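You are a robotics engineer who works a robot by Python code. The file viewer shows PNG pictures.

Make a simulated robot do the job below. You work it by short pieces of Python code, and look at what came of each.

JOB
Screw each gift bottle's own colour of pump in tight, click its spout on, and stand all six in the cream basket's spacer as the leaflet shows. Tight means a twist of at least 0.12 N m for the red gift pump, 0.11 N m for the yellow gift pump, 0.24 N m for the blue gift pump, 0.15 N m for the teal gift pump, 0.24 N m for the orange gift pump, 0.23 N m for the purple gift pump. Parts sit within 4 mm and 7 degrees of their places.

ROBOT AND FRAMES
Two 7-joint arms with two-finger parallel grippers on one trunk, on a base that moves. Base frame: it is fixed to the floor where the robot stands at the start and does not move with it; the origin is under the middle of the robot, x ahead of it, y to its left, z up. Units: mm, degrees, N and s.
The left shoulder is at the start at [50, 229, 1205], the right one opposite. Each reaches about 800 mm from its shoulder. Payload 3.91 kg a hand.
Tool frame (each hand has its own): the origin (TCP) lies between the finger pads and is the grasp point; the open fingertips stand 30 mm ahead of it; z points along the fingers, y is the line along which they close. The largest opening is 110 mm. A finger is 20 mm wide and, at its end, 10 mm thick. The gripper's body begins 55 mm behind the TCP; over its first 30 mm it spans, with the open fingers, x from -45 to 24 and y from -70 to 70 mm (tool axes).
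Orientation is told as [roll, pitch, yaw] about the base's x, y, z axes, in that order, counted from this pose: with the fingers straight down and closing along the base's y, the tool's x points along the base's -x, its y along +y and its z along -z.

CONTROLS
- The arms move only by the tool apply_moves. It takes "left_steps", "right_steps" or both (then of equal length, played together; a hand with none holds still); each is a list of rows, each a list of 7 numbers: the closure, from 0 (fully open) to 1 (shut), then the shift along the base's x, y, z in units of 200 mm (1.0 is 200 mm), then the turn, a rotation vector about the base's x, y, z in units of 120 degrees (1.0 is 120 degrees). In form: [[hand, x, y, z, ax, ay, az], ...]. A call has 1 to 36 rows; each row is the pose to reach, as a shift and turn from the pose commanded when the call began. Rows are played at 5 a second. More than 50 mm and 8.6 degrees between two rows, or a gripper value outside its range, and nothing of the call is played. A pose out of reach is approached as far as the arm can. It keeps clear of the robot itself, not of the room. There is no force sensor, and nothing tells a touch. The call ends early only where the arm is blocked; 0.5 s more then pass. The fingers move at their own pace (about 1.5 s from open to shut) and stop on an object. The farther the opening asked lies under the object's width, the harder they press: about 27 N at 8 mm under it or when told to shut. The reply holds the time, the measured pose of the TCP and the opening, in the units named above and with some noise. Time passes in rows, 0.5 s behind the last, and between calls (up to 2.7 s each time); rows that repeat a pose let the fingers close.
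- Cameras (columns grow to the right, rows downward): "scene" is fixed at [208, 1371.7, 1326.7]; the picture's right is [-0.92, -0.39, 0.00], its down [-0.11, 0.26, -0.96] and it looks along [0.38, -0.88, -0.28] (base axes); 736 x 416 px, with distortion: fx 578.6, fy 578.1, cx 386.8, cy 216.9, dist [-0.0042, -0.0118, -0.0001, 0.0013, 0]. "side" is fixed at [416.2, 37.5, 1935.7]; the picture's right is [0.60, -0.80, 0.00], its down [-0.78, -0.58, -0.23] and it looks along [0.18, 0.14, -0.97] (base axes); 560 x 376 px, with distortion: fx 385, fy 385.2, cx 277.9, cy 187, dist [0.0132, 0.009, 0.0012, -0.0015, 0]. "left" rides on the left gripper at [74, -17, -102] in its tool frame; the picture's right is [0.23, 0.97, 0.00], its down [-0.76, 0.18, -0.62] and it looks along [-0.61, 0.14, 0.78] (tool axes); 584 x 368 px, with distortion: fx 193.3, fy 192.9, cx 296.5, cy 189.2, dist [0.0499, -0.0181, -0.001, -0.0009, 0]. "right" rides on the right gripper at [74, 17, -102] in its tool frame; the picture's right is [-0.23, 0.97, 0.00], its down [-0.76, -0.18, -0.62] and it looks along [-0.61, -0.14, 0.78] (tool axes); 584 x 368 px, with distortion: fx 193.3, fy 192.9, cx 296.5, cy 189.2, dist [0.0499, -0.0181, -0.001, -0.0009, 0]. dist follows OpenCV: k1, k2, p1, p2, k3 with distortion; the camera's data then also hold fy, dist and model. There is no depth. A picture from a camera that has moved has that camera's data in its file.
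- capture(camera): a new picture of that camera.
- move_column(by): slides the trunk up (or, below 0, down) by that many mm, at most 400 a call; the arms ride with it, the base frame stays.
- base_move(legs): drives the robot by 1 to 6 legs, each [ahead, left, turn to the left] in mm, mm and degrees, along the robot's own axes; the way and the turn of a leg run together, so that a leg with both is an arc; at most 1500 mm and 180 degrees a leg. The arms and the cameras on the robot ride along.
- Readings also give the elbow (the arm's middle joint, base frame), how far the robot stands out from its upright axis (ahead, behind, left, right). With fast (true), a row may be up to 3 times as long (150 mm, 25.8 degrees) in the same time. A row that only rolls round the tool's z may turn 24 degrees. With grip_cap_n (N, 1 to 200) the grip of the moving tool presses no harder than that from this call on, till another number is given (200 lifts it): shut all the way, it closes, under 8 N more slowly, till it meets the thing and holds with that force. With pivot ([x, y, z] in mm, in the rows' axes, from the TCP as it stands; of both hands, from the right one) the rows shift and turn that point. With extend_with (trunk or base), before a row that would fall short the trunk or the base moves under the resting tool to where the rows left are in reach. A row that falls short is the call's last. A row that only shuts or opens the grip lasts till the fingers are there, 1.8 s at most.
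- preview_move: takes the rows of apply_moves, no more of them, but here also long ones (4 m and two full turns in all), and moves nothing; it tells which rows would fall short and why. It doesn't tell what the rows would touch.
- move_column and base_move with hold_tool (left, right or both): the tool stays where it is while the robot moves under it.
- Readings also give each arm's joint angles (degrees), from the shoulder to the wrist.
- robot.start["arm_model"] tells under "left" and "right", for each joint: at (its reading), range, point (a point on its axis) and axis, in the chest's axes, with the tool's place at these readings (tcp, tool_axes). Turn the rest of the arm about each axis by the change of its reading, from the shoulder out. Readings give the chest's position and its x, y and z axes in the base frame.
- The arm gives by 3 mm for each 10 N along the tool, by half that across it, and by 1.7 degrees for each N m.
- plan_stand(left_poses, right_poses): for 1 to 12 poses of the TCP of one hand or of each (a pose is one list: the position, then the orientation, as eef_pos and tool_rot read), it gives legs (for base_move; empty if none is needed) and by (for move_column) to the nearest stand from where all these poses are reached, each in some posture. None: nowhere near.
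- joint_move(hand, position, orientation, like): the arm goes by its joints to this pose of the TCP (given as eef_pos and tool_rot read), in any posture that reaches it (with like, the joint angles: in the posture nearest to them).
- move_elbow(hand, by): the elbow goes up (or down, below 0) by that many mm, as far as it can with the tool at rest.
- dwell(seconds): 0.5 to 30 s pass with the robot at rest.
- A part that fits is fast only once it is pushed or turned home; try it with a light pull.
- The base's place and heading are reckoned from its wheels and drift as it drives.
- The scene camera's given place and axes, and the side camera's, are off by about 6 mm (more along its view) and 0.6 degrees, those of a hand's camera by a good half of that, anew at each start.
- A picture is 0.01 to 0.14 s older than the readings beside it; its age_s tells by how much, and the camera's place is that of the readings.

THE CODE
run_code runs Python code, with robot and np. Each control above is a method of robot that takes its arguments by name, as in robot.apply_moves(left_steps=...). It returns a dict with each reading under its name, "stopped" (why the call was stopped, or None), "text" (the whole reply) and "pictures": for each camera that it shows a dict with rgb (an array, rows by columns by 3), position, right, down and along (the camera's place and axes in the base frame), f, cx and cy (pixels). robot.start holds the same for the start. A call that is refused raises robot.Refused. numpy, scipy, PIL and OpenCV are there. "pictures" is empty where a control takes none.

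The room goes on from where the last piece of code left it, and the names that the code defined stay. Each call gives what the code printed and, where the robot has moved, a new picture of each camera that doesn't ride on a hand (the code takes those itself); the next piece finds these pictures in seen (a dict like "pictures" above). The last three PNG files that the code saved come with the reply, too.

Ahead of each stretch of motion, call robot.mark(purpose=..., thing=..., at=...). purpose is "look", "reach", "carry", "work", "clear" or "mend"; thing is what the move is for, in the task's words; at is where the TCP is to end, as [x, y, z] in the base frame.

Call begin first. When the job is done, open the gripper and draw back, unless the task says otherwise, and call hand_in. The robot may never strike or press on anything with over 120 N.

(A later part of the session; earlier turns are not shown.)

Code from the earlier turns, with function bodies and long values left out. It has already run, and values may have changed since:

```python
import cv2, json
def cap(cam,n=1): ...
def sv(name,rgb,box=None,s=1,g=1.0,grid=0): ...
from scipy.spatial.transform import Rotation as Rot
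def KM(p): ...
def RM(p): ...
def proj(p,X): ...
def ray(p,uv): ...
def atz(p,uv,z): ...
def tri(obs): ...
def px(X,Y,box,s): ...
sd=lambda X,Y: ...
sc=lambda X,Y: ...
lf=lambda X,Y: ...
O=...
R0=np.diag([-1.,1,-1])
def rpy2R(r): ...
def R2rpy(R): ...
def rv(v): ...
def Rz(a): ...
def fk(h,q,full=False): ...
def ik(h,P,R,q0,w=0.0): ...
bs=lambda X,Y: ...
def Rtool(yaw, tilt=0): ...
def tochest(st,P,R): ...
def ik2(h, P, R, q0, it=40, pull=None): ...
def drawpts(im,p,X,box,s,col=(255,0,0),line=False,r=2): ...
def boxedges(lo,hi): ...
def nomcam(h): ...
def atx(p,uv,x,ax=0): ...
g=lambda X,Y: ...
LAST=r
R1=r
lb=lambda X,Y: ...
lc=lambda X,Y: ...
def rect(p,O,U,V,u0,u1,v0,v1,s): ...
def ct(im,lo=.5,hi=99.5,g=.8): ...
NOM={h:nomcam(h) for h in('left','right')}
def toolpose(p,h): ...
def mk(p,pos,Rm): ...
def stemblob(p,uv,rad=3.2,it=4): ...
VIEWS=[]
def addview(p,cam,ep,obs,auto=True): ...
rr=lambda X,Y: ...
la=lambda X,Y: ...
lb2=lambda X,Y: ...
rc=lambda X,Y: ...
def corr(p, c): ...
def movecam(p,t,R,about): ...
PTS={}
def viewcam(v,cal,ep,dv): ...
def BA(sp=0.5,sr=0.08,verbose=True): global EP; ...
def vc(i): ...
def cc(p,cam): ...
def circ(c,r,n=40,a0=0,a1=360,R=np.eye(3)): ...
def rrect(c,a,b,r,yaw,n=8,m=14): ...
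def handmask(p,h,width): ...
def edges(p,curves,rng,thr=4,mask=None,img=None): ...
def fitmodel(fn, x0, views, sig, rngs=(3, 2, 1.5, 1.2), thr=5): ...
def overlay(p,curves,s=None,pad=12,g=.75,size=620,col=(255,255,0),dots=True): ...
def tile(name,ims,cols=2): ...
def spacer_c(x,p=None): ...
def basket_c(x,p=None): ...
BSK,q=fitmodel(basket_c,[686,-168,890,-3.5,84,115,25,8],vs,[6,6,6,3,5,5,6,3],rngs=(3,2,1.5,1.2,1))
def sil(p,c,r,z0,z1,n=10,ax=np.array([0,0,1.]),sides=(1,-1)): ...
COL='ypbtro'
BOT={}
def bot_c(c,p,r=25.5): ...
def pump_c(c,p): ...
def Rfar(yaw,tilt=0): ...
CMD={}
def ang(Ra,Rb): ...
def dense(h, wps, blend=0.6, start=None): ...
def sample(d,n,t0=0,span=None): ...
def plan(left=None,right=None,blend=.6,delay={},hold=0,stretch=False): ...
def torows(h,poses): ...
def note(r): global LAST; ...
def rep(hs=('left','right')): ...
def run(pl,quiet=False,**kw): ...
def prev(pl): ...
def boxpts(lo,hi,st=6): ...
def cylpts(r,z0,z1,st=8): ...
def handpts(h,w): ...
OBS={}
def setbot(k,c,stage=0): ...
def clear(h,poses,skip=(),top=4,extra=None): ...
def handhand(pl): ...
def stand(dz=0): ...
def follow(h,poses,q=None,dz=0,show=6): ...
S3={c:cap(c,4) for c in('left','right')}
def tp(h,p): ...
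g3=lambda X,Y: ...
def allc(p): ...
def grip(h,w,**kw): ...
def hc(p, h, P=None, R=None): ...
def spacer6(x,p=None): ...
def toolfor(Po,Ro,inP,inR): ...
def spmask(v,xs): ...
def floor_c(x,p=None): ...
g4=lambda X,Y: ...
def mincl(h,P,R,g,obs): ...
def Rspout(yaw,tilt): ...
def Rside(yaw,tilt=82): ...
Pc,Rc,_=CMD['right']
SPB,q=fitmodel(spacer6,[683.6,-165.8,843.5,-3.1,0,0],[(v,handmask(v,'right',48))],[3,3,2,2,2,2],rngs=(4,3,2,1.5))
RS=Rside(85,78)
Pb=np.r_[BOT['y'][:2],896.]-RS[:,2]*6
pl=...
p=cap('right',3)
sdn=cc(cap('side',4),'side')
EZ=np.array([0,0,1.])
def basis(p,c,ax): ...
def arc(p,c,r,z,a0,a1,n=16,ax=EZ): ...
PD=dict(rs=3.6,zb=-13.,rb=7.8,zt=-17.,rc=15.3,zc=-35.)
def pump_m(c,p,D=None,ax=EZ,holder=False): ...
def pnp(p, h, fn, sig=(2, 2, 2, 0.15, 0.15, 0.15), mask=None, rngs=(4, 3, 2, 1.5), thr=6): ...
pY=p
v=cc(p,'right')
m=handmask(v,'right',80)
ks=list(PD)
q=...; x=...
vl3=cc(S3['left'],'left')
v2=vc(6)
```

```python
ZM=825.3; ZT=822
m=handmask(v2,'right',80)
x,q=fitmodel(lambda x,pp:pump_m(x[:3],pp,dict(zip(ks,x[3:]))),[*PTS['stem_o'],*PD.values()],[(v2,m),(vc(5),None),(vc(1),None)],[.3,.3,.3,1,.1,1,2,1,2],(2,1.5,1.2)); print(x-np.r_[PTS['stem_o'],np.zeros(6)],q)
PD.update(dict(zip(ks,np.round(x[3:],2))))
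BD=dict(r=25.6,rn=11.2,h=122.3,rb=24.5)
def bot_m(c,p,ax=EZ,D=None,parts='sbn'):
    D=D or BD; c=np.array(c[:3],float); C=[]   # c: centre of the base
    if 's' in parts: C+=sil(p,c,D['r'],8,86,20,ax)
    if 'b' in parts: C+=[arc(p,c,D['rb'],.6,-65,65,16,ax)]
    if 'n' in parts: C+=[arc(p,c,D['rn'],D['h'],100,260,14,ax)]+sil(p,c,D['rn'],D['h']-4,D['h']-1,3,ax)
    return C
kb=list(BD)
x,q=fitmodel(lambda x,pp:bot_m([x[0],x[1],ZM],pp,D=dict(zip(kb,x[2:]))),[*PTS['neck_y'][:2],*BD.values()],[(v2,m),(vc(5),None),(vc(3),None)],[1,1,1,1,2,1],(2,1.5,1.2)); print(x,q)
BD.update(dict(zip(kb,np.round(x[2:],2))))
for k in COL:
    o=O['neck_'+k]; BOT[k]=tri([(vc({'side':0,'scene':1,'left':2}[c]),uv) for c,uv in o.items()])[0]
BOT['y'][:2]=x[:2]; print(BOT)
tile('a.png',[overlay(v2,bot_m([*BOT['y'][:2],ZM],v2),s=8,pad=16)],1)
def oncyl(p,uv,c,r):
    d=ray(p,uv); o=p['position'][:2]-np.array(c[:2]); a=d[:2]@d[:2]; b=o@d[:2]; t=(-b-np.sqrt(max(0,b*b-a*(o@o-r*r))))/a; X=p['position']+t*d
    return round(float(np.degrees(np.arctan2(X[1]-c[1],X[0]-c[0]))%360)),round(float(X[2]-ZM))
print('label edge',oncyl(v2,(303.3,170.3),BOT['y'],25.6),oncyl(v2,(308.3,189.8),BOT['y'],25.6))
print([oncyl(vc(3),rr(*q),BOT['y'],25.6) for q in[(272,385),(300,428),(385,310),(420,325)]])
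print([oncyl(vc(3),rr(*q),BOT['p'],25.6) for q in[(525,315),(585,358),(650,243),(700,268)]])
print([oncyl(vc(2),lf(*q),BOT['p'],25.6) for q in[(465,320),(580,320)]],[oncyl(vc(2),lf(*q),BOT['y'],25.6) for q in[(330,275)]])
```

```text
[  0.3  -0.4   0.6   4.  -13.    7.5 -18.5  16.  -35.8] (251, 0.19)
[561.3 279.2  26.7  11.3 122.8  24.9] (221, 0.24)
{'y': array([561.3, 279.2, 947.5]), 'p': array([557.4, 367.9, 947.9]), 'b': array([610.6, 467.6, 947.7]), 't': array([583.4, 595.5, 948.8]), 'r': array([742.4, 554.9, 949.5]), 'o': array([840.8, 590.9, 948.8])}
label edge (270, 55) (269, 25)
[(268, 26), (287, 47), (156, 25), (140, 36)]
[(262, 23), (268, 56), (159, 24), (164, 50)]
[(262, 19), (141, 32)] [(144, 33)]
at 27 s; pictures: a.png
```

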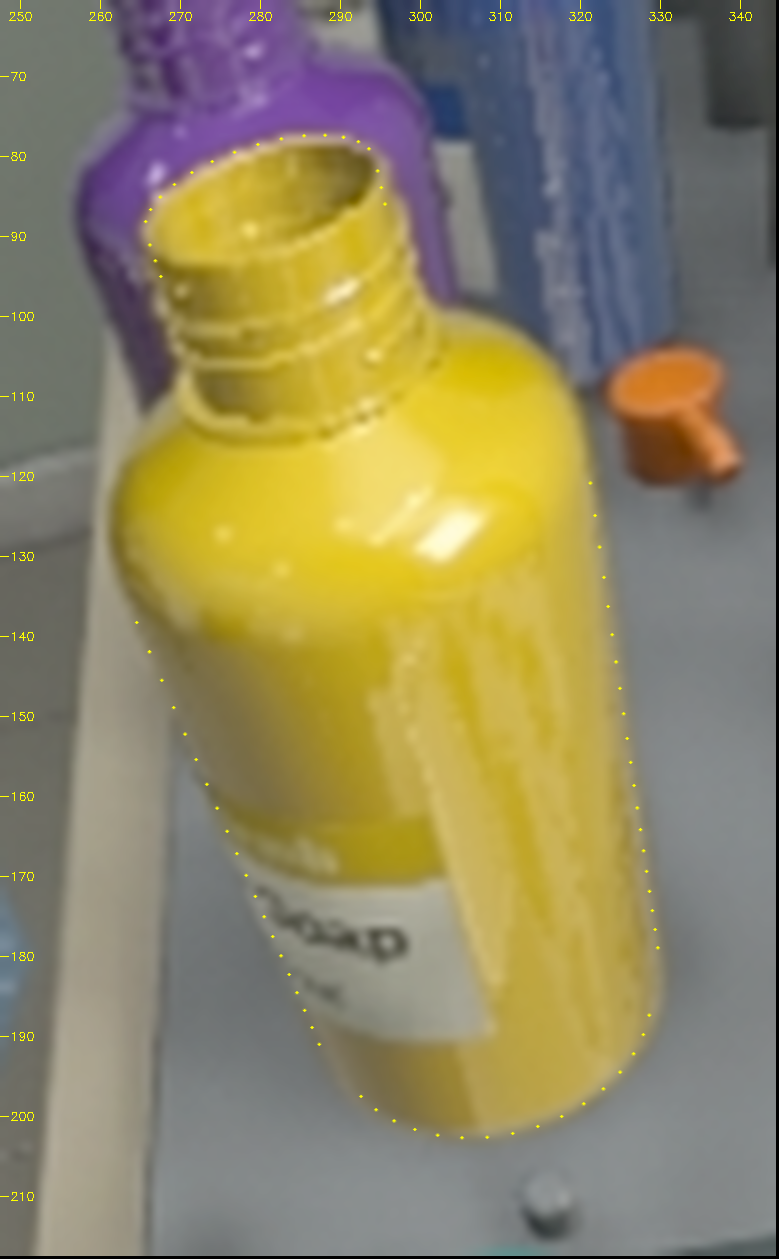

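```python
for k in COL:
    setbot(k,BOT[k][:2]); x,y,z=PTS['stem_'+k]; OBS['hold_'+k]=[(x,y,10.5,z-19)]; OBS['pump_'+k]=[(x,y,16,z-17),(x,y,4,z)]
    x,y,z=PTS['sp_'+k]; OBS['sp_'+k]=[(x,y,10.5,z)]
CMD['right'][0]=toolpose(pY,'right')[0]+VIEWS[6]['dv'][:3]
Pb=np.r_[BOT['y'][:2],898.]-RS[:,2]*6
robot.mark(purpose='reach',thing='yellow gift bottle',at=Pb.tolist())
pl=plan(right=[(Pb-RS[:,2]*25,None,76,26),(Pb,None,68,16)]); clear('right',pl['right'])
run(pl)
p=cap('right',2); v=hc(p,'right'); tp('right',p)
x,q=fitmodel(lambda x,pp:bot_m(x,pp),[*BOT['y'][:2],ZM],[(v,handmask(v,'right',68))],[2,2,2],(3,2,1.5)); print(x,q)
tile('a.png',[overlay(v,bot_m(x,v),s=4,pad=60)],1)
qa=np.array(LAST['left_joint angles']); st=stand()
Rl=Rz(20)@R0; Pl=np.r_[PTS['stem_y'][:2],1075.]
qb,e,el=ik2('left',*tochest(st,Pl,Rl),[110,65,-95,105,105,-98,60]); print(qb,e,el)
for t in np.linspace(0,1,9):
    P,R,pts=fk('left',qa+(qb-qa)*t,True); print(round(t,2),Rz(st[2])@P+[st[0],st[1],st[3]],np.round(R[:,2],2).tolist(),Rz(st[2])@pts[3]+[st[0],st[1],st[3]])
```

```text
right clearance [('bot_y', (7.8, 'finger', 5)), ('sp_t', (23.0, 'body', 5)), ('pump_o', (26.0, 'finger', 1)), ('hold_o', (31.5, 'finger', 1))]
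right [560.  274.1 898.7] err [-0.8  0.8 -0.5] [0.2, 0.04, -0.21] w 68.4 q [  60.5   46.5  -94.9  110.7  -18.1   19.2 -105.9] el [406.3, -165.0, 1033.6]
t 28.2 chest [192.6, 291.5, 1144.4] stopped None
right cam-tool [560.2 273.  899.6] minus cmd [-0.6 -0.3  0.3] [0.11, 0.12, -0.23]
[560.7 278.  825.9] (45, 0.37)
[ 123.9   60.6 -114.6   91.   106.1  -95.3   51.5] 2.3437142008433856e-13 [194.3 490.   86.9]
0.0 [ 634.7  649.7 1094.1] [0.0, 0.0, -1.0] [ 357.1  763.5 1307.4]
0.12 [ 608.4  721.  1096.1] [0.06, -0.06, -1.0] [ 303.9  792.3 1283. ]
0.25 [ 587.1  757.8 1072.7] [0.09, -0.16, -0.98] [ 272.7  812.9 1240.7]
0.38 [ 583.4  759.8 1038.6] [0.1, -0.28, -0.95] [ 268.4  824.4 1193.5]
0.5 [ 597.8  734.4 1010.6] [0.08, -0.37, -0.92] [ 289.1  826.7 1155.3]
0.62 [622.2 694.5 999.3] [0.03, -0.4, -0.91] [ 327.   820.6 1137. ]
0.75 [ 647.7  655.3 1007.2] [-0.02, -0.35, -0.94] [ 369.9  807.6 1144.9]
0.88 [ 669.1  630.3 1032.5] [-0.03, -0.21, -0.98] [ 404.8  789.6 1178.6]
1.0 [ 684.2  628.9 1075. ] [0.0, -0.0, -1.0] [ 419.9  768.4 1232. ]
at 28 s; pictures: scene, side, a.png
```

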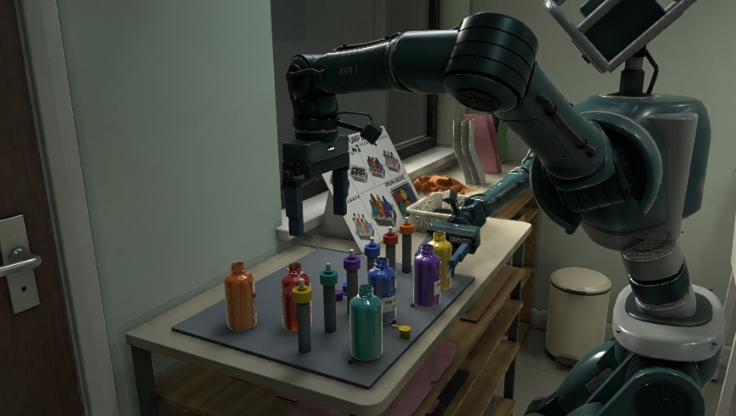

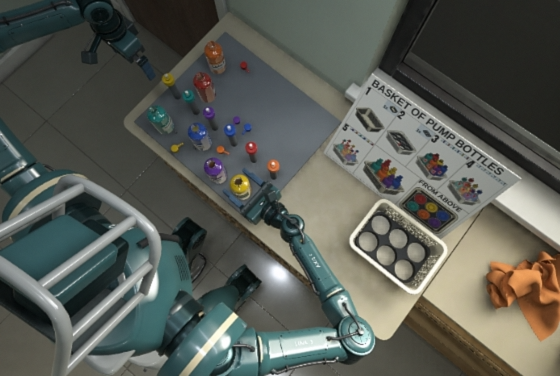

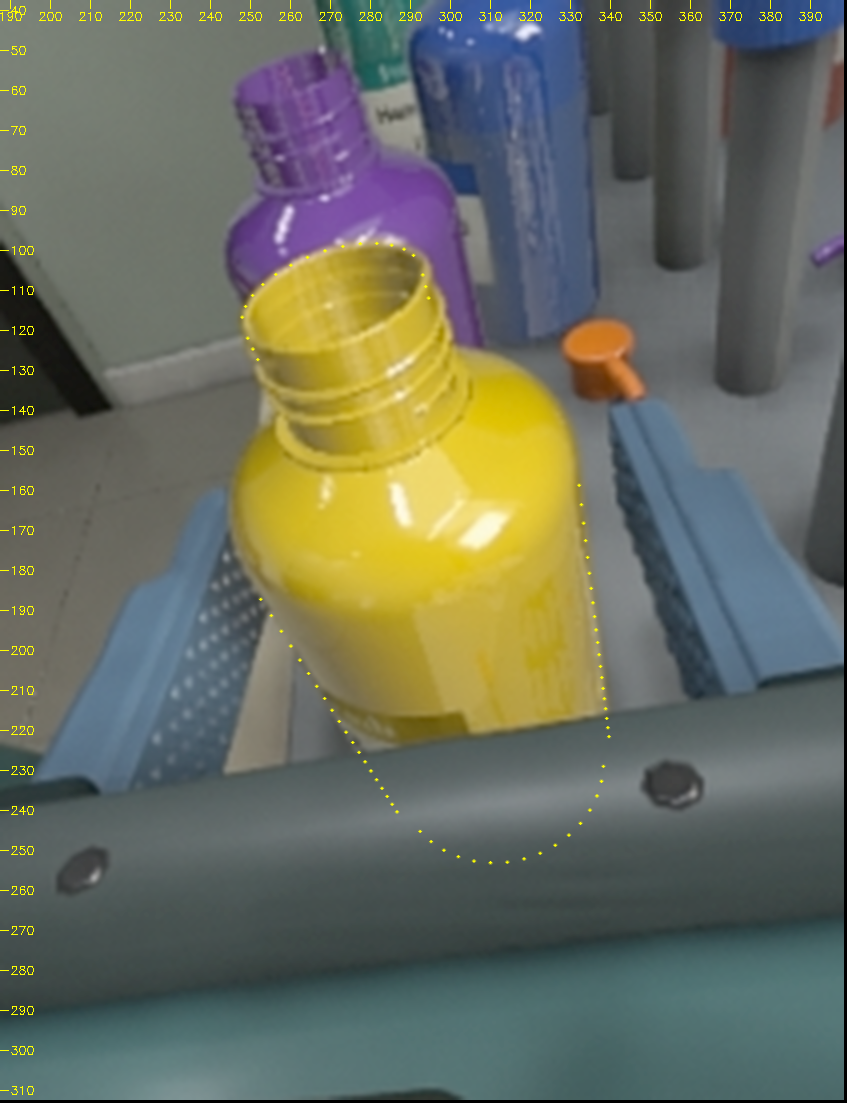

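```python
grip('right',40)
Pl=np.r_[PTS['stem_y'][:2]+[-5,10],1115.]
qb,e,el=ik2('left',*tochest(st,Pl,Rl),[120,62,-105,100,105,-98,50]); print(qb,e)
robot.mark(purpose='reach',thing='yellow gift pump',at=[*PTS['stem_y'][:2],952.])
r=robot.joint_move(hand='left',position=Pl.tolist(),orientation=R2rpy(Rl).tolist(),like=qb.tolist())
CMD['left']=[Pl.copy(),Rl.copy(),110.]; note(r); rep(); print(r['text'][-200:])
p=cap('left',3); tp('left',p); v=hc(p,'left'); pL4=p
tile('a.png',[overlay(v,[circ(PTS['stem_'+k],3.9,10) for k in 'ytpb'],s=4,pad=60)],1)
p=cap('right',3); v=hc(p,'right'); tp('right',p)
x,q=fitmodel(lambda x,pp:bot_m(x,pp),[*BOT['y'][:2],ZM],[(v,handmask(v,'right',53))],[2,2,2],(3,2,1.5)); print(x,q)
tile('b.png',[overlay(v,bot_m(x,v),s=4,pad=60)],1)
```

```text
right [559.9 274.2 898.6] err [-0.9  0.9 -0.6] [0.1, 0.01, -0.2] w 53.5 q [  60.5   46.5  -94.8  110.8  -18.1   19.2 -105.9] el [406.3, -165.0, 1033.6]
t 29.0 chest [192.6, 291.5, 1144.4] stopped None
[ 133.3   58.8 -121.3   88.1  110.8  -97.7   48.6] 8.651423159652382e-14
left [ 679.5  638.  1115.1] err [ 0.3 -0.9  0.1] [-0.38, 0.18, 0.1] w 110.0 q [ 129.7   59.6 -116.1   87.6  109.1  -99.7   49.1] el [417.8, 767.8, 1249.6]
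right [560.  274.  898.6] err [-0.8  0.7 -0.6] [0.1, 0.01, -0.2] w 53.5 q [  60.7   46.6  -95.   110.9  -17.8   19.1 -106.1] el [406.3, -165.0, 1033.6]
t 34.6 chest [192.8, 291.3, 1145.1] stopped None
 x, y, heading: [193.0, 292.6, -3.9]
stands out: [511.0, 295.0, 554.0, 502.0]
chest position: [192.8, 291.3, 1145.1]
chest axes: [[0.9977, -0.0671, 0.0], [0.0671, 0.9977, 0.0002], [0.0, -0.0002, 1.0]]
left cam-tool [ 682.3  638.2 1113.9] minus cmd [ 3.1 -0.6 -1.1] [-0.29, 0.17, 0.15]
right cam-tool [560.1 272.9 899.4] minus cmd [-0.7 -0.4  0.2] [0.14, 0.07, -0.22]
[561.1 278.7 825.9] (32, 0.32)
at 35 s; pictures: scene, side, a.png, b.png
```

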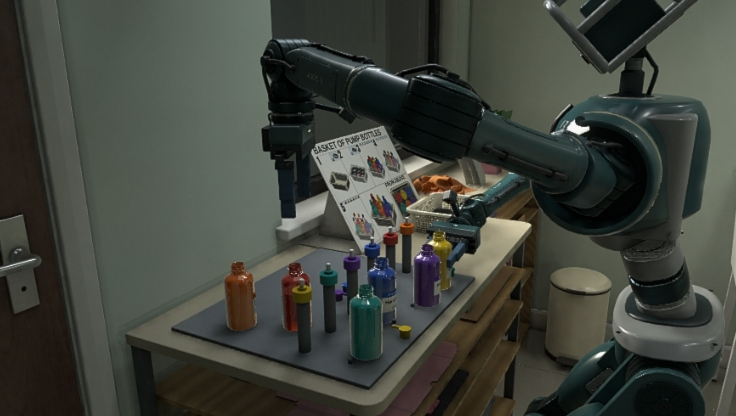

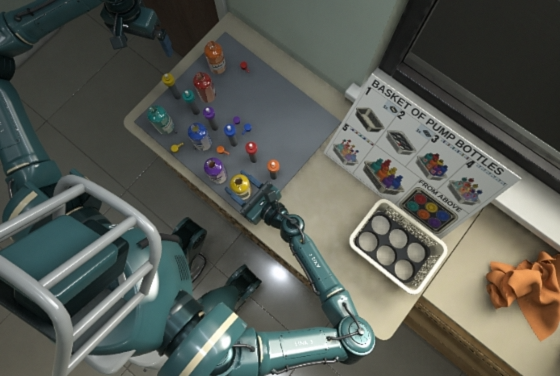

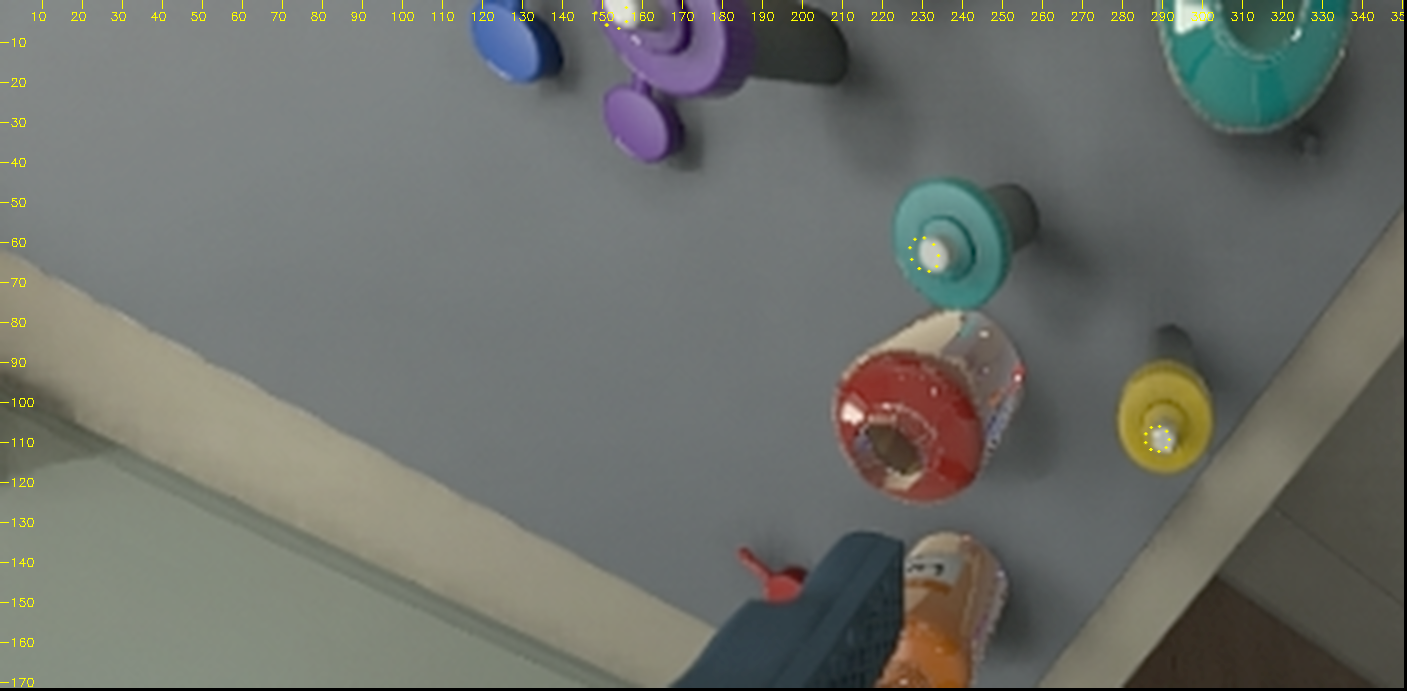

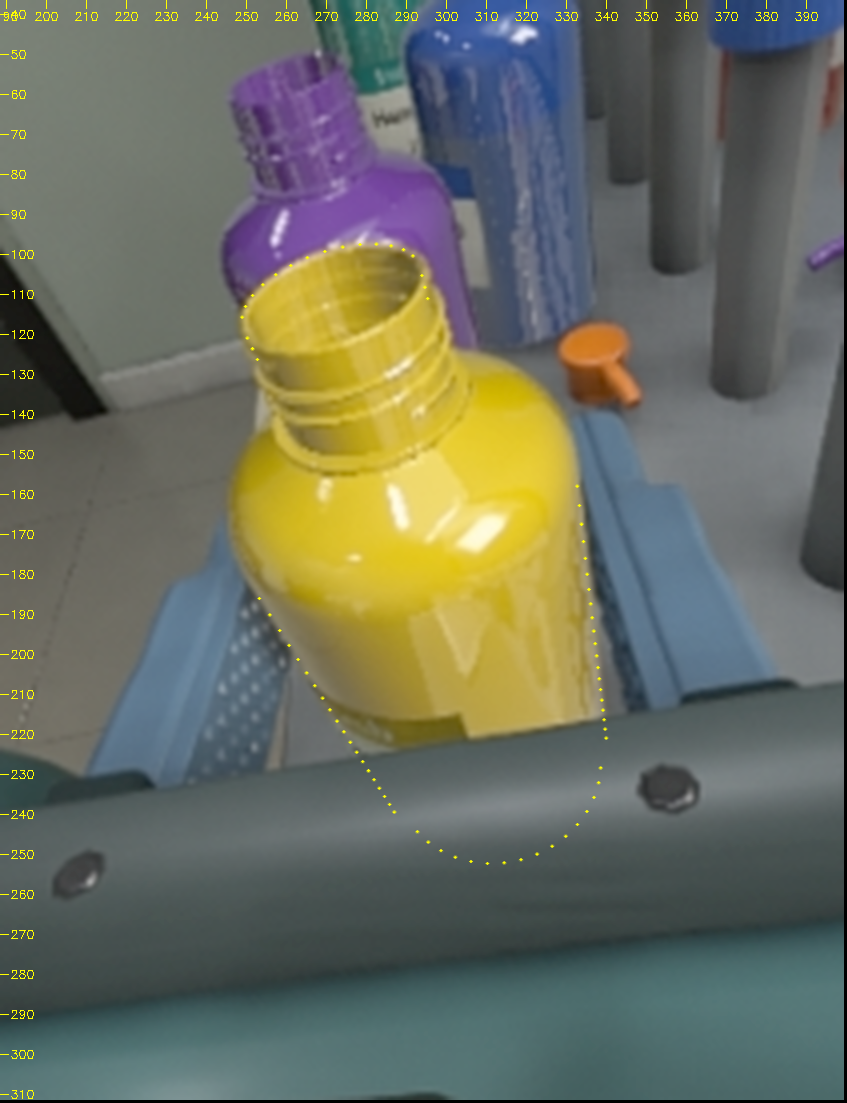

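```python
STAT=[]
def shot(h,n=3):
    p=cap(h,n); Pc_,Rc_=toolpose(p,h); Pr,Rr_=np.array(LAST[h+'_eef_pos']),rpy2R(LAST[h+'_tool_rot'])
    p['cmd']=(CMD[h][0].copy(),CMD[h][1].copy()); p['read']=(Pr,Rr_); p['w']=LAST[h+'_grip_width']; p['h']=h
    STAT.append((h,Rr_.T@(Pc_-Pr),Pc_-Pr)); 
    Rm=Rot.from_matrix([Rc_,Rr_]).mean().as_matrix(); p['avg']=((Pc_+Pr)/2,Rm); return p
def hv(p,which='cmd'): return hc(p,p['h'],*p[which])
def hm(p): return handmask(p,p['h'],p['w'])
def findpump(p,c0,which='cmd',sz=1.5):
    v=hv(p,which); u=stemblob(v,proj(v,c0)[0],rad=6); c=atz(v,u,c0[2])
    x,q=fitmodel(lambda x,pp:pump_m(x,pp),c,[(v,hm(p))],[2,2,sz],(2.5,2,1.5,1.2)); return x,q,v
pL4.update(cmd=(Pl.copy(),Rl.copy()),read=(np.array(LAST['left_eef_pos']),rpy2R(LAST['left_tool_rot'])),w=110,h='left')
c,q,v=findpump(pL4,PTS['stem_y'],sz=.3); print(c,q)
Pg=np.r_[c[:2],953.5]
pl=plan(left=[(Pg+[0,0,60],None,52),(Pg+[0,0,24],None,50,25)]); clear('left',pl['left'])
run(pl)
pL5=shot('left'); tp('left',pL5); c,q,v=findpump(pL5,PTS['stem_y']); print(c,q,'in tool',CMD['left'][1].T@(c-CMD['left'][0]))
tile('a.png',[overlay(v,pump_m(c,v),s=6,pad=50)],1)
```

```text
[683.7 631.2 957.4] (84, 0.19)
left clearance [('pump_y', (9.6, 'finger', 7)), ('hold_y', (15.1, 'finger', 7)), ('pump_t', (31.2, 'finger', 7)), ('hold_t', (37.0, 'finger', 7))]
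left [684.5 632.8 976.5] err [ 0.8  1.6 -1. ] [-0.09, -0.03, 0.1] w 49.7 q [ 115.3   62.5 -120.    94.6  100.8  -82.    52.3] el [422.0, 775.5, 1204.0]
t 36.8 chest [191.6, 291.4, 1145.8] stopped None
left cam-tool [686.5 631.7 976.4] minus cmd [ 2.8  0.5 -1.1] [-0.0, -0.1, 0.18]
[683.1 629.7 972.7] (51, 0.35) in tool [ 1.  -1.2  4.8]
at 37 s; pictures: scene, side, a.png
```

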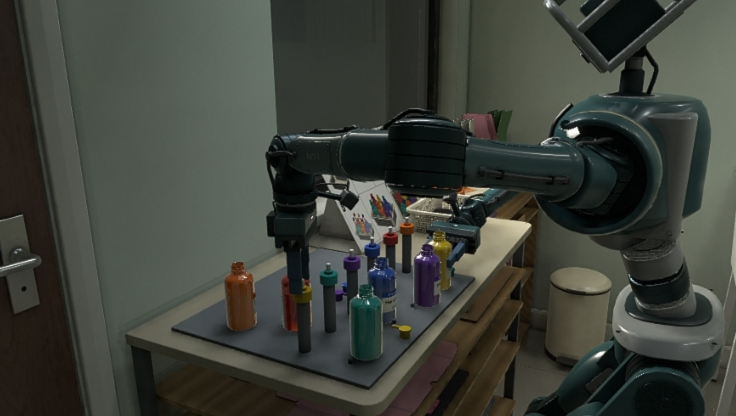

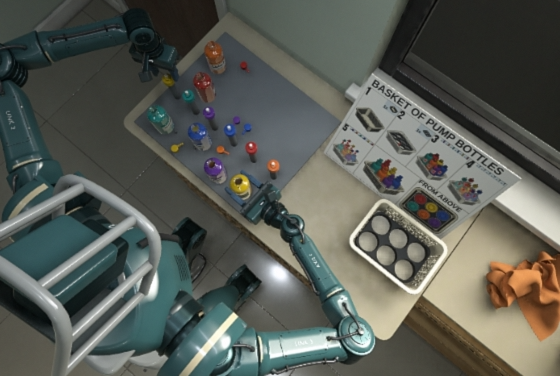

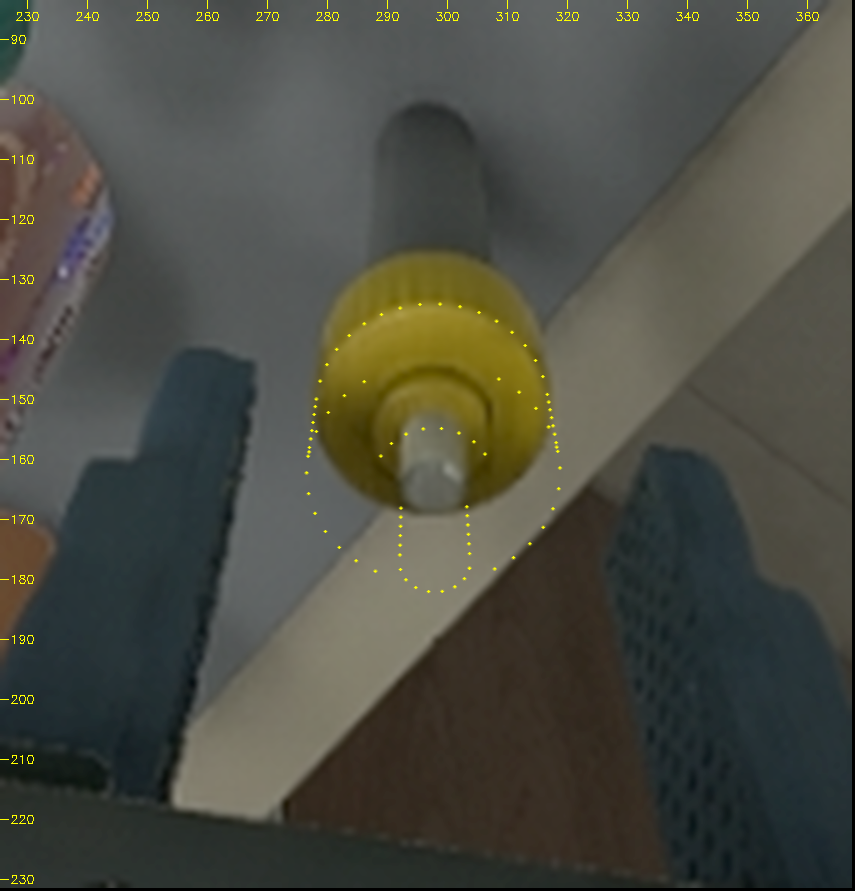

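```python
import itertools
def coarse(fn,x0,p,mask,axes,img=None):
    im=p['rgb'].astype(float) if img is None else img
    if im.ndim==2: im=im[...,None]
    im=cv2.GaussianBlur(im,(0,0),.8).reshape(im.shape); gx=np.gradient(im,axis=1); gy=np.gradient(im,axis=0); H,W=im.shape[:2]; best=(-1,None)
    for d in itertools.product(*axes):
        x=np.array(x0,float); x[:len(d)]+=d; U=[];N=[]
        for c in fn(x,p):
            uv=proj(p,c); t=np.gradient(uv,axis=0); U.append(uv); N.append(np.c_[-t[:,1],t[:,0]]/(np.linalg.norm(t,axis=1)[:,None]+1e-9))
        U=np.vstack(U);N=np.vstack(N); i=np.clip(U[:,1].round().astype(int),0,H-1); j=np.clip(U[:,0].round().astype(int),0,W-1)
        g=np.linalg.norm(gx[i,j]*N[:,:1]+gy[i,j]*N[:,1:],axis=1)
        if mask is not None: g=g*~mask[i,j]
        s=np.sqrt(np.minimum(g,25)).sum()
        if s>best[0]: best=(s,x)
    return best[1]
def pump_m(c,p,D=None,ax=EZ,holder=False):
    D=D or PD; c=np.array(c[:3],float)
    C=[arc(p,c,D['rs'],-.6,110,250,6,ax)]+sil(p,c,D['rs'],D['zb']+1,-2,6,ax)+[arc(p,c,D['rc']-.3,D['zt']+.3,95,150,10,ax),arc(p,c,D['rc']-.3,D['zt']+.3,-150,-95,10,ax),arc(p,c,D['rc']-.4,D['zt']+.2,-60,60,12,ax)]+sil(p,c,D['rc'],D['zc']+1,D['zt']-1,6,ax)+[arc(p,c,D['rc']-.2,D['zc'],-70,70,20,ax),arc(p,c,D['rb'],D['zt']+.5,-70,70,10,ax)]
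    return C
def findpump(p,c0,which='cmd',sz=.5,rg=4):
    v=hv(p,which); m=hm(p); a=np.arange(-rg,rg+.1,.8); fn=lambda x,pp:pump_m(x,pp)
    c=coarse(fn,c0,v,m,[a,a]); x,q=fitmodel(fn,c,[(v,m)],[2,2,sz],(1.5,1.2,1.2)); return x,q,v
OFFS={'left':np.array([-1.9,-1.0,0.2]),'right':np.array([0.,0.3,0.])}
def toolpose(p,h):
    R=RM(p).T@RM(NOM[h]); return p['position']-R@(NOM[h]['position']+OFFS[h]),R
def viewcam(v,cal,ep,dv):
    if v['cam'] in NOM:
        P,R=v.get('tool') or toolpose(v['p'],v['cam'])
        if dv is not None: P=P+dv[:3]; R=rv(dv[3:])@R
        n=corr(NOM[v['cam']],cal[v['cam']]); p=mk(v['p'],P+R@n['position'],RM(n)@R.T)
    else: p=corr(v['p'],cal[v['cam']])
    if v['ep']==0: p=movecam(p,np.r_[ep[:2],0],Rz(ep[2]),np.array([193.,293,0]))
    return p
def avgpose(p):
    a=toolpose(p,p['h']); b=p['read']; return ((a[0]+b[0])/2,Rot.from_matrix([a[1],b[1]]).mean().as_matrix())
for i,rr_,h in((2,robot.start,'left'),(3,robot.start,'right'),(4,R1,'left'),(5,R1,'right')):
    VIEWS[i]['p'].update(h=h,read=(np.array(rr_[h+'_eef_pos']),rpy2R(rr_[h+'_tool_rot']))); VIEWS[i]['tool']=avgpose(VIEWS[i]['p'])
ims=[]
for p,kk in((pL4,'yt'),(pL5,'y')):
    ob={}
    for k in kk:
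        c,q,v=findpump(p,PTS['stem_'+k]); print(k,c,q); ob['stem_'+k]=proj(v,c)[0]; ims.append(overlay(v,pump_m(c,v),s=7,pad=15))
    if p is pL4: ob.update(sp_p=(159.5,30.3),sp_b=(126,9.3))
    addview(p,'left',1,ob,auto=False); VIEWS[-1]['tool']=avgpose(p)
tile('a.png',ims,3); sv('b.png',pL5['rgb'],None,2,.7)
BA(sp=.7,sr=.08)
```

```text
y [683.5 631.1 957.5] (92, 0.19)
t [677.7 551.5 955.5] (85, 0.24)
y [681.6 628.7 958.9] (92, 0.15)
0 side rms 0.15 worst sp_r 0.37 
1 scene rms 0.14 worst sp_p 0.25 
2 left rms 0.19 worst stem_r 0.45 [-0.21, -0.36, -0.2, 0.0, 0.02, -0.02]
3 right rms 0.20 worst mat_fr 0.43 [0.2, 0.38, -0.25, -0.04, 0.0, 0.03]
4 left rms 0.15 worst sp_b 0.52 [-0.2, 0.64, -0.81, 0.06, 0.02, -0.03]
5 right rms 0.19 worst neck_y 0.75 [-0.03, 0.39, -0.13, 0.01, 0.03, -0.04]
6 right rms 0.14 worst mat_bl 0.30 [0.51, -1.39, 0.65, -0.03, 0.0, -0.03]
7 left rms 0.11 worst stem_p 0.17 [0.63, 0.23, 0.6, -0.03, -0.02, 0.0]
8 right rms 0.08 worst sp_r 0.11 [-0.63, -0.05, -0.17, -0.01, 0.01, 0.03]
9 left rms 0.20 worst sp_b 0.30 [-0.68, 0.07, 0.25, -0.0, -0.03, 0.06]
10 left rms 0.02 worst stem_y 0.02 [0.35, -0.25, 0.09, -0.0, -0.0, 0.0]
tips left [-0.  -0.3  0.   0.2 -0.6 -0.3  0.4  0.7]
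tips right [ 0.1 -0.  -0.1 -0.3 -0.1  0.2 -0.2 -0.1]
{'left': [-2.75, -0.67, -2.75, 0.32, -0.25, -0.18], 'right': [1.54, -0.04, -2.19, 0.16, 0.27, -0.05], 'side': [3.84, 1.73, -5.42, -0.29, 0.14, -0.37], 'scene': [-3.21, 3.79, -7.71, 0.21, -0.04, -0.21]} [2.7, 4.31, 0.13] [-0.7  0.9 -1.4]
mat_bl [955.8 654.2 825.3]; mat_br [918.5 166.3 825.1]; mat_fl [538.  685.8 825.3]; mat_fr [501.4 198.7 824.7]; neck_y [560.5 279.3 947.3]; sp_b [727.  384.1 844.4]; sp_o [621.6 407.4 844.4]; sp_p [725.9 426.8 844.3]; sp_r [887.6 523.4 844.2]; sp_t [554.5 213.4 844.4]; sp_y [543.  520.8 844.4]; stem_b [665.4 390.3 957.4]; stem_o [653.1 231.  957.3]; stem_p [671.3 470.1 957.5]; stem_r [659.2 310.7 957.5]; stem_t [677.5 550.1 957.5]; stem_y [683.3 630.  957.4];
at 37 s; pictures: a.png, b.png
```

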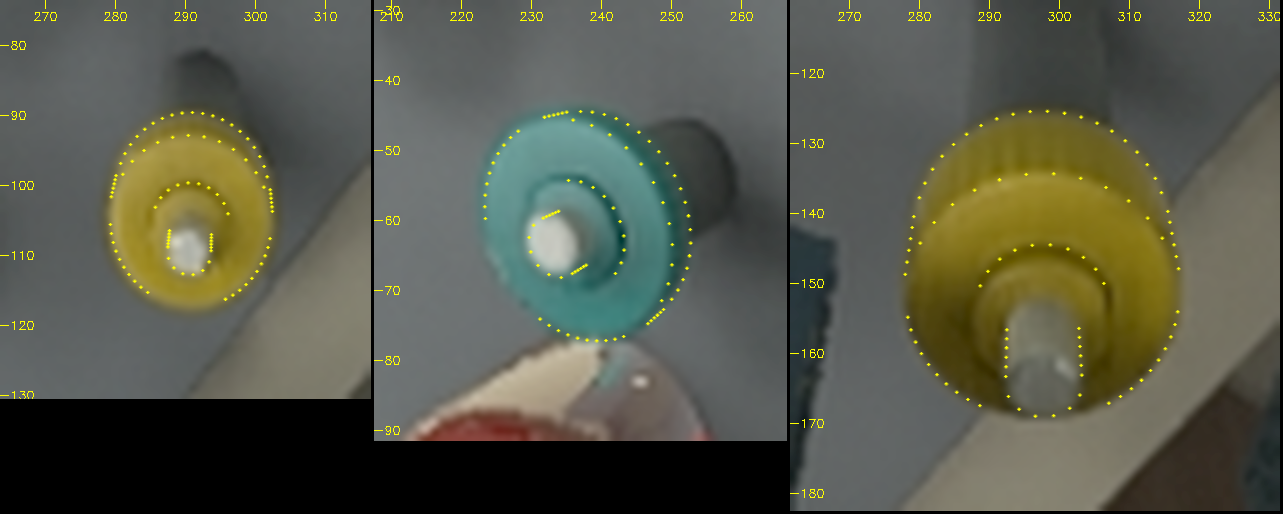

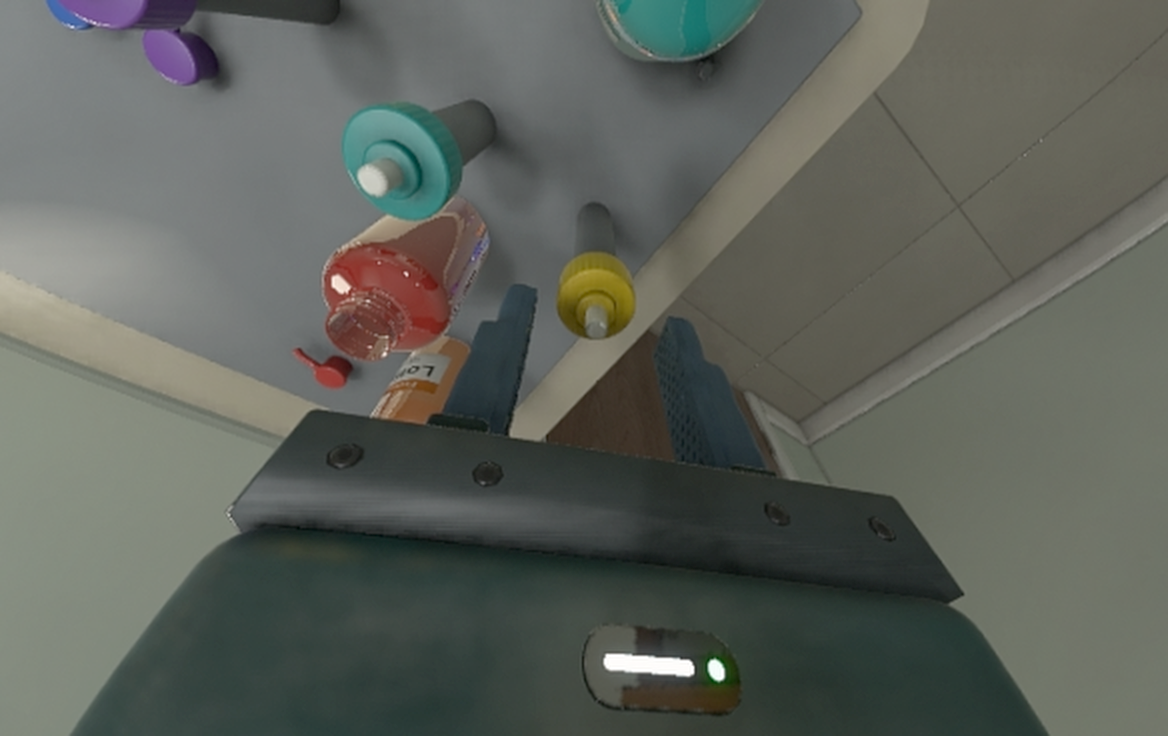

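```python
def intool(c,pose): return pose[1].T@(np.array(c[:3])-pose[0])
pL5['avg']=avgpose(pL5); c,q,v=findpump(pL5,PTS['stem_y'],'avg',sz=.3); print(c,q,intool(c,pL5['avg']))
d=np.r_[c[:2],c[2]-4]-pL5['avg'][0]; print('move',d)
Pg=CMD['left'][0]+d
pl=plan(left=[(Pg+[0,0,12],None,48,14),(Pg,None,46,12)]); run(pl,quiet=True)
pa=shot('left'); pa['avg']=avgpose(pa); c,q,v=findpump(pa,PTS['stem_y'],'avg',sz=1); print(c,q,intool(c,pa['avg']))
grip('left',20)
pb=shot('left'); pb['avg']=avgpose(pb); c2,q,v2=findpump(pb,PTS['stem_y'],'avg',sz=1); print(c2,q,intool(c2,pb['avg']))
tile('a.png',[overlay(v,pump_m(c,v),s=7,pad=25),overlay(v2,pump_m(c2,v2),s=7,pad=25)],2)
```

```text
[682.3 629.8 958.6] (92, 0.17) [ 2.8 -1.7 17.9]
move [ -2.1  -2.6 -21.9]
[682.9 629.4 958.1] (87, 0.22) [-1.8  0.8 -3.5]
left [681.7 628.3 954.8] err [ 0.1 -0.3 -0.8] [-0.03, 0.09, 0.1] w 30.8 q [ 112.8   62.7 -120.3   95.8   99.3  -79.3   53.5] el [424.0, 774.0, 1197.1]
t 38.8 chest [191.6, 291.4, 1145.8] stopped None
[683.2 628.9 958. ] (59, 0.16) [-1.9  0.2 -3.4]
at 39 s; pictures: scene, side, a.png
```

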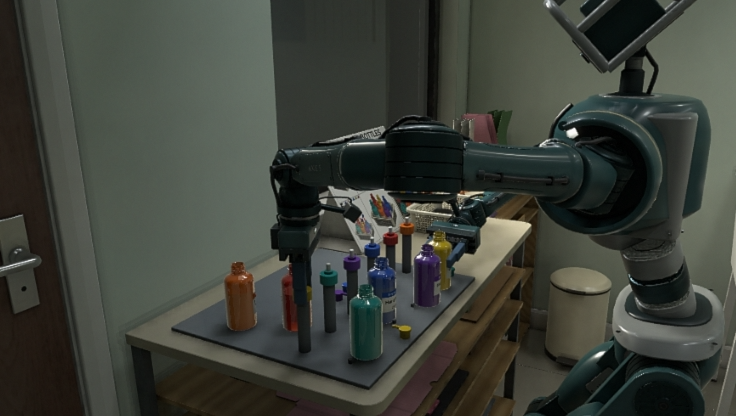

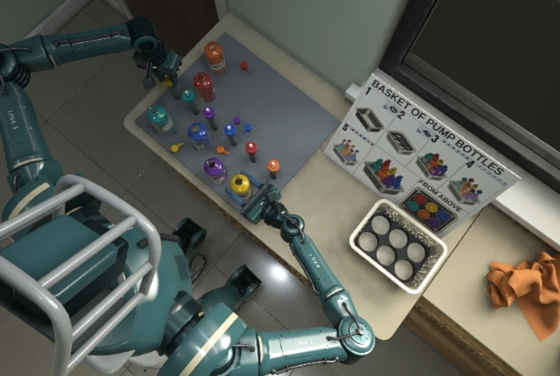

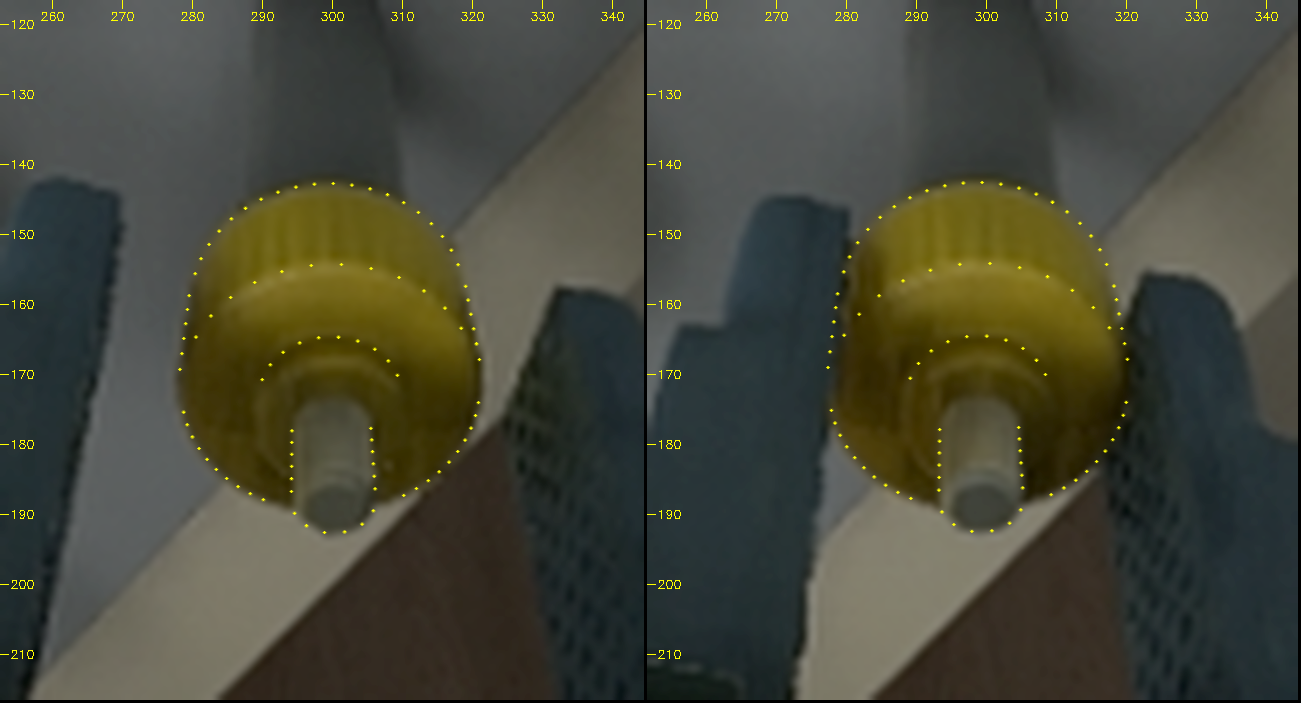

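```python
PIN=intool(c2,pb['avg']); Pc,Rc,_=CMD['left']; NK=PTS['neck_y'].copy()
Pt=np.r_[NK[:2],0]-Rc@PIN; Pt[2]=1092
robot.mark(purpose='carry',thing='yellow gift pump',at=[Pt[0],Pt[1],975.])
pl=plan(left=[(Pc+[0,0,25],None,None,18),(Pc+[0,0,146],None,None,34),(Pt+[8,25,10],None),(Pt,None,None,25)],blend=.6)
for a in pl['left'][:9]: print(a[0]-Pc)
prev(pl); handhand(pl); follow('left',pl['left'])
```

```text
[ 0.  -0.   2.4]
[ 0.  -0.  16.2]
[ 0.  -0.  41.6]
[ 0.  -0.  76.4]
[ -0.   -0.1 110.3]
[ -3.2  -9.1 138.6]
[-14.7 -41.7 146. ]
[-30.1 -85.2 146.1]
[ -44.7 -126.6  146.2]
left 16 rows: every row is in reach
hand-hand (72.1, 15)
  0 [682. 629. 958.] [ 112.   63. -119.   96.   99.  -80.   54.] 0.0 elbow [ 424.  776. 1196.]
  6 [ 667.  587. 1102.] [ 131.   57. -119.   96.  112.  -95.   58.] 0.0 elbow [ 421.  757. 1260.]
  12 [ 577.  332. 1102.] [ 132.   25. -111.  107.  126.  -80.   95.] 0.0 elbow [ 486.  616. 1334.]
  15 [ 559.  278. 1092.] [ 131.   16. -109.  104.  127.  -77.  101.] 0.0 elbow [ 497.  567. 1340.]
at 39 s; pictures: scene, side
```

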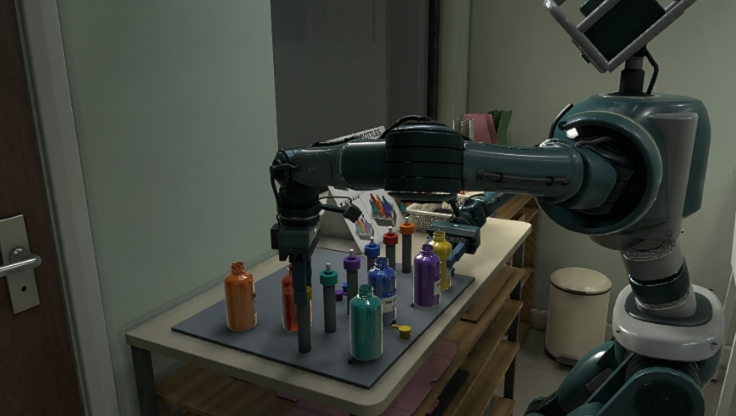

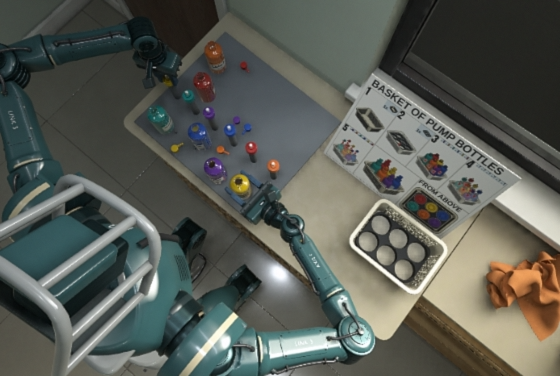

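```python
run(plan(left=[(Pc+[0,0,25],None,None,18),(Pc+[0,0,135],None,None,34)]))
pc=shot('left'); pc['avg']=avgpose(pc); c,q,v=findpump(pc,pc['avg'][0]+pc['avg'][1]@PIN,'avg',sz=1,rg=2); print(c,q,intool(c,pc['avg']))
scn=cc(cap('scene',4),'scene')
ax=[c+np.c_[np.zeros((16,2)),-10*np.arange(16)]]
tile('a.png',[overlay(v,pump_m(c,v)+ax,s=7,pad=25,g=.6),overlay(scn,pump_m(c,scn)+ax,s=7,pad=25,g=.6)],2)
```

```text
left [ 680.8  628.3 1090.1] err [-0.8 -0.3 -0.5] [-0.09, -0.03, 0.1] w 30.8 q [ 126.5   59.9 -115.4   90.3  107.5  -96.8   51.4] el [418.0, 765.2, 1239.8]
t 40.6 chest [191.4, 291.6, 1144.4] stopped None
[ 682.7  629.4 1093.6] (60, 0.25) [-1.9  0.2 -3.4]
at 41 s; pictures: scene, side, a.png
```

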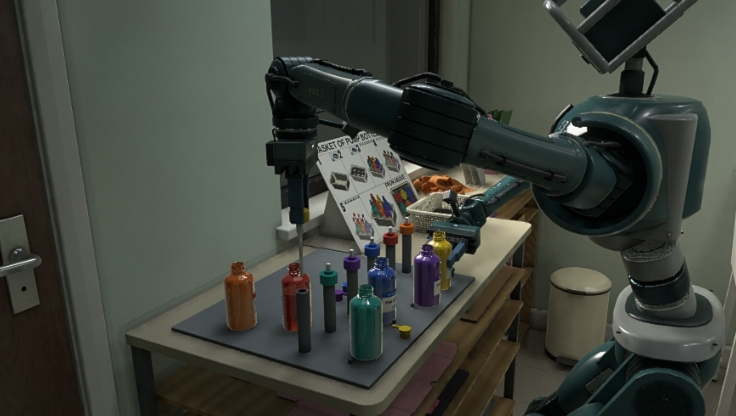

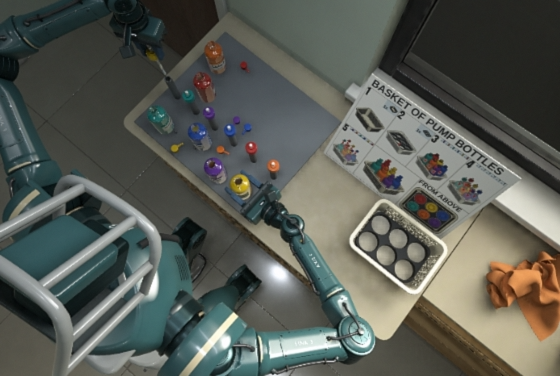

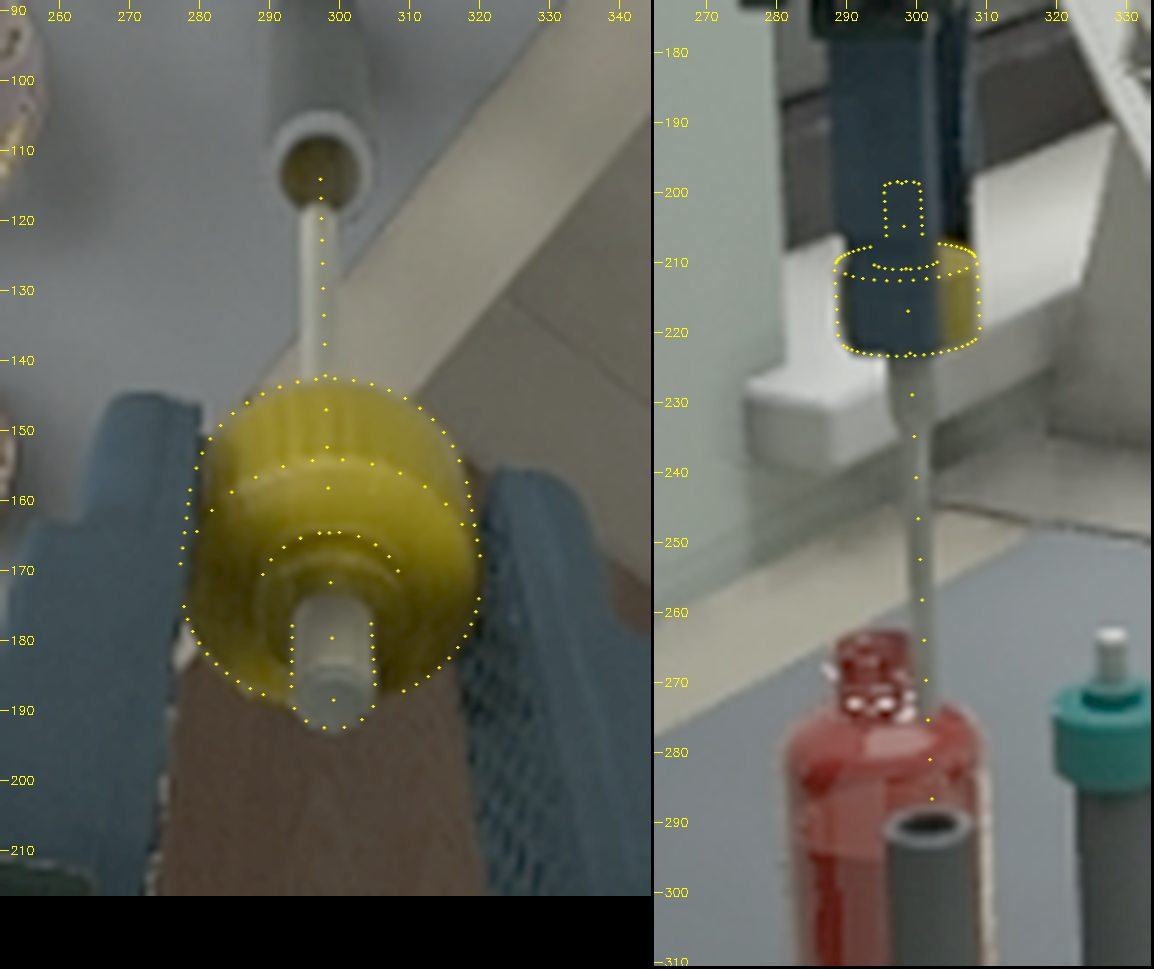

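```python
Pc,Rc,_=CMD['left']; Pt[2]=1083
run(plan(left=[(Pc+[-30,-50,4],None),(Pt+[8,25,8],None),(Pt,None,None,25)],blend=.7))
def both():
    a=shot('left'); b=shot('right'); a['avg']=avgpose(a); b['avg']=avgpose(b); return a,b
pl_,pr_=both(); vl=hv(pl_,'avg'); vr=hv(pr_,'avg')
c=pl_['avg'][0]+pl_['avg'][1]@PIN; axl=pl_['avg'][1]@np.array([0,0,-1.]); print(c,np.round(axl,4).tolist())
def tube(c,p,ax=EZ): return sil(p,c,2.6,-129,-62,12,ax)+[arc(p,c,2.6,-129,-90,90,5,ax)]
def neck(c,p): return [arc(p,c,BD['rn'],0,0,360,40)]
tile('a.png',[overlay(vl,tube(c,vl,axl)+neck(NK,vl),s=10,pad=22,g=.8),overlay(vr,tube(c,vr,axl)[2:]+neck(NK,vr),s=7,pad=30,g=.8)],2)
```

```text
left [ 559.3  280.6 1081.7] err [ 0.5  2.2 -1.3] [-0.03, 0.09, 0.2] w 30.8 q [ 125.8   16.9 -105.2  104.8  122.5  -79.1  104. ] el [510.6, 572.8, 1319.7]
t 43.3 chest [192.5, 293.6, 1145.5] stopped None
[ 560.3  280.7 1084.9] [0.0005, -0.0005, 1.0]
at 43 s; pictures: scene, side, a.png
```

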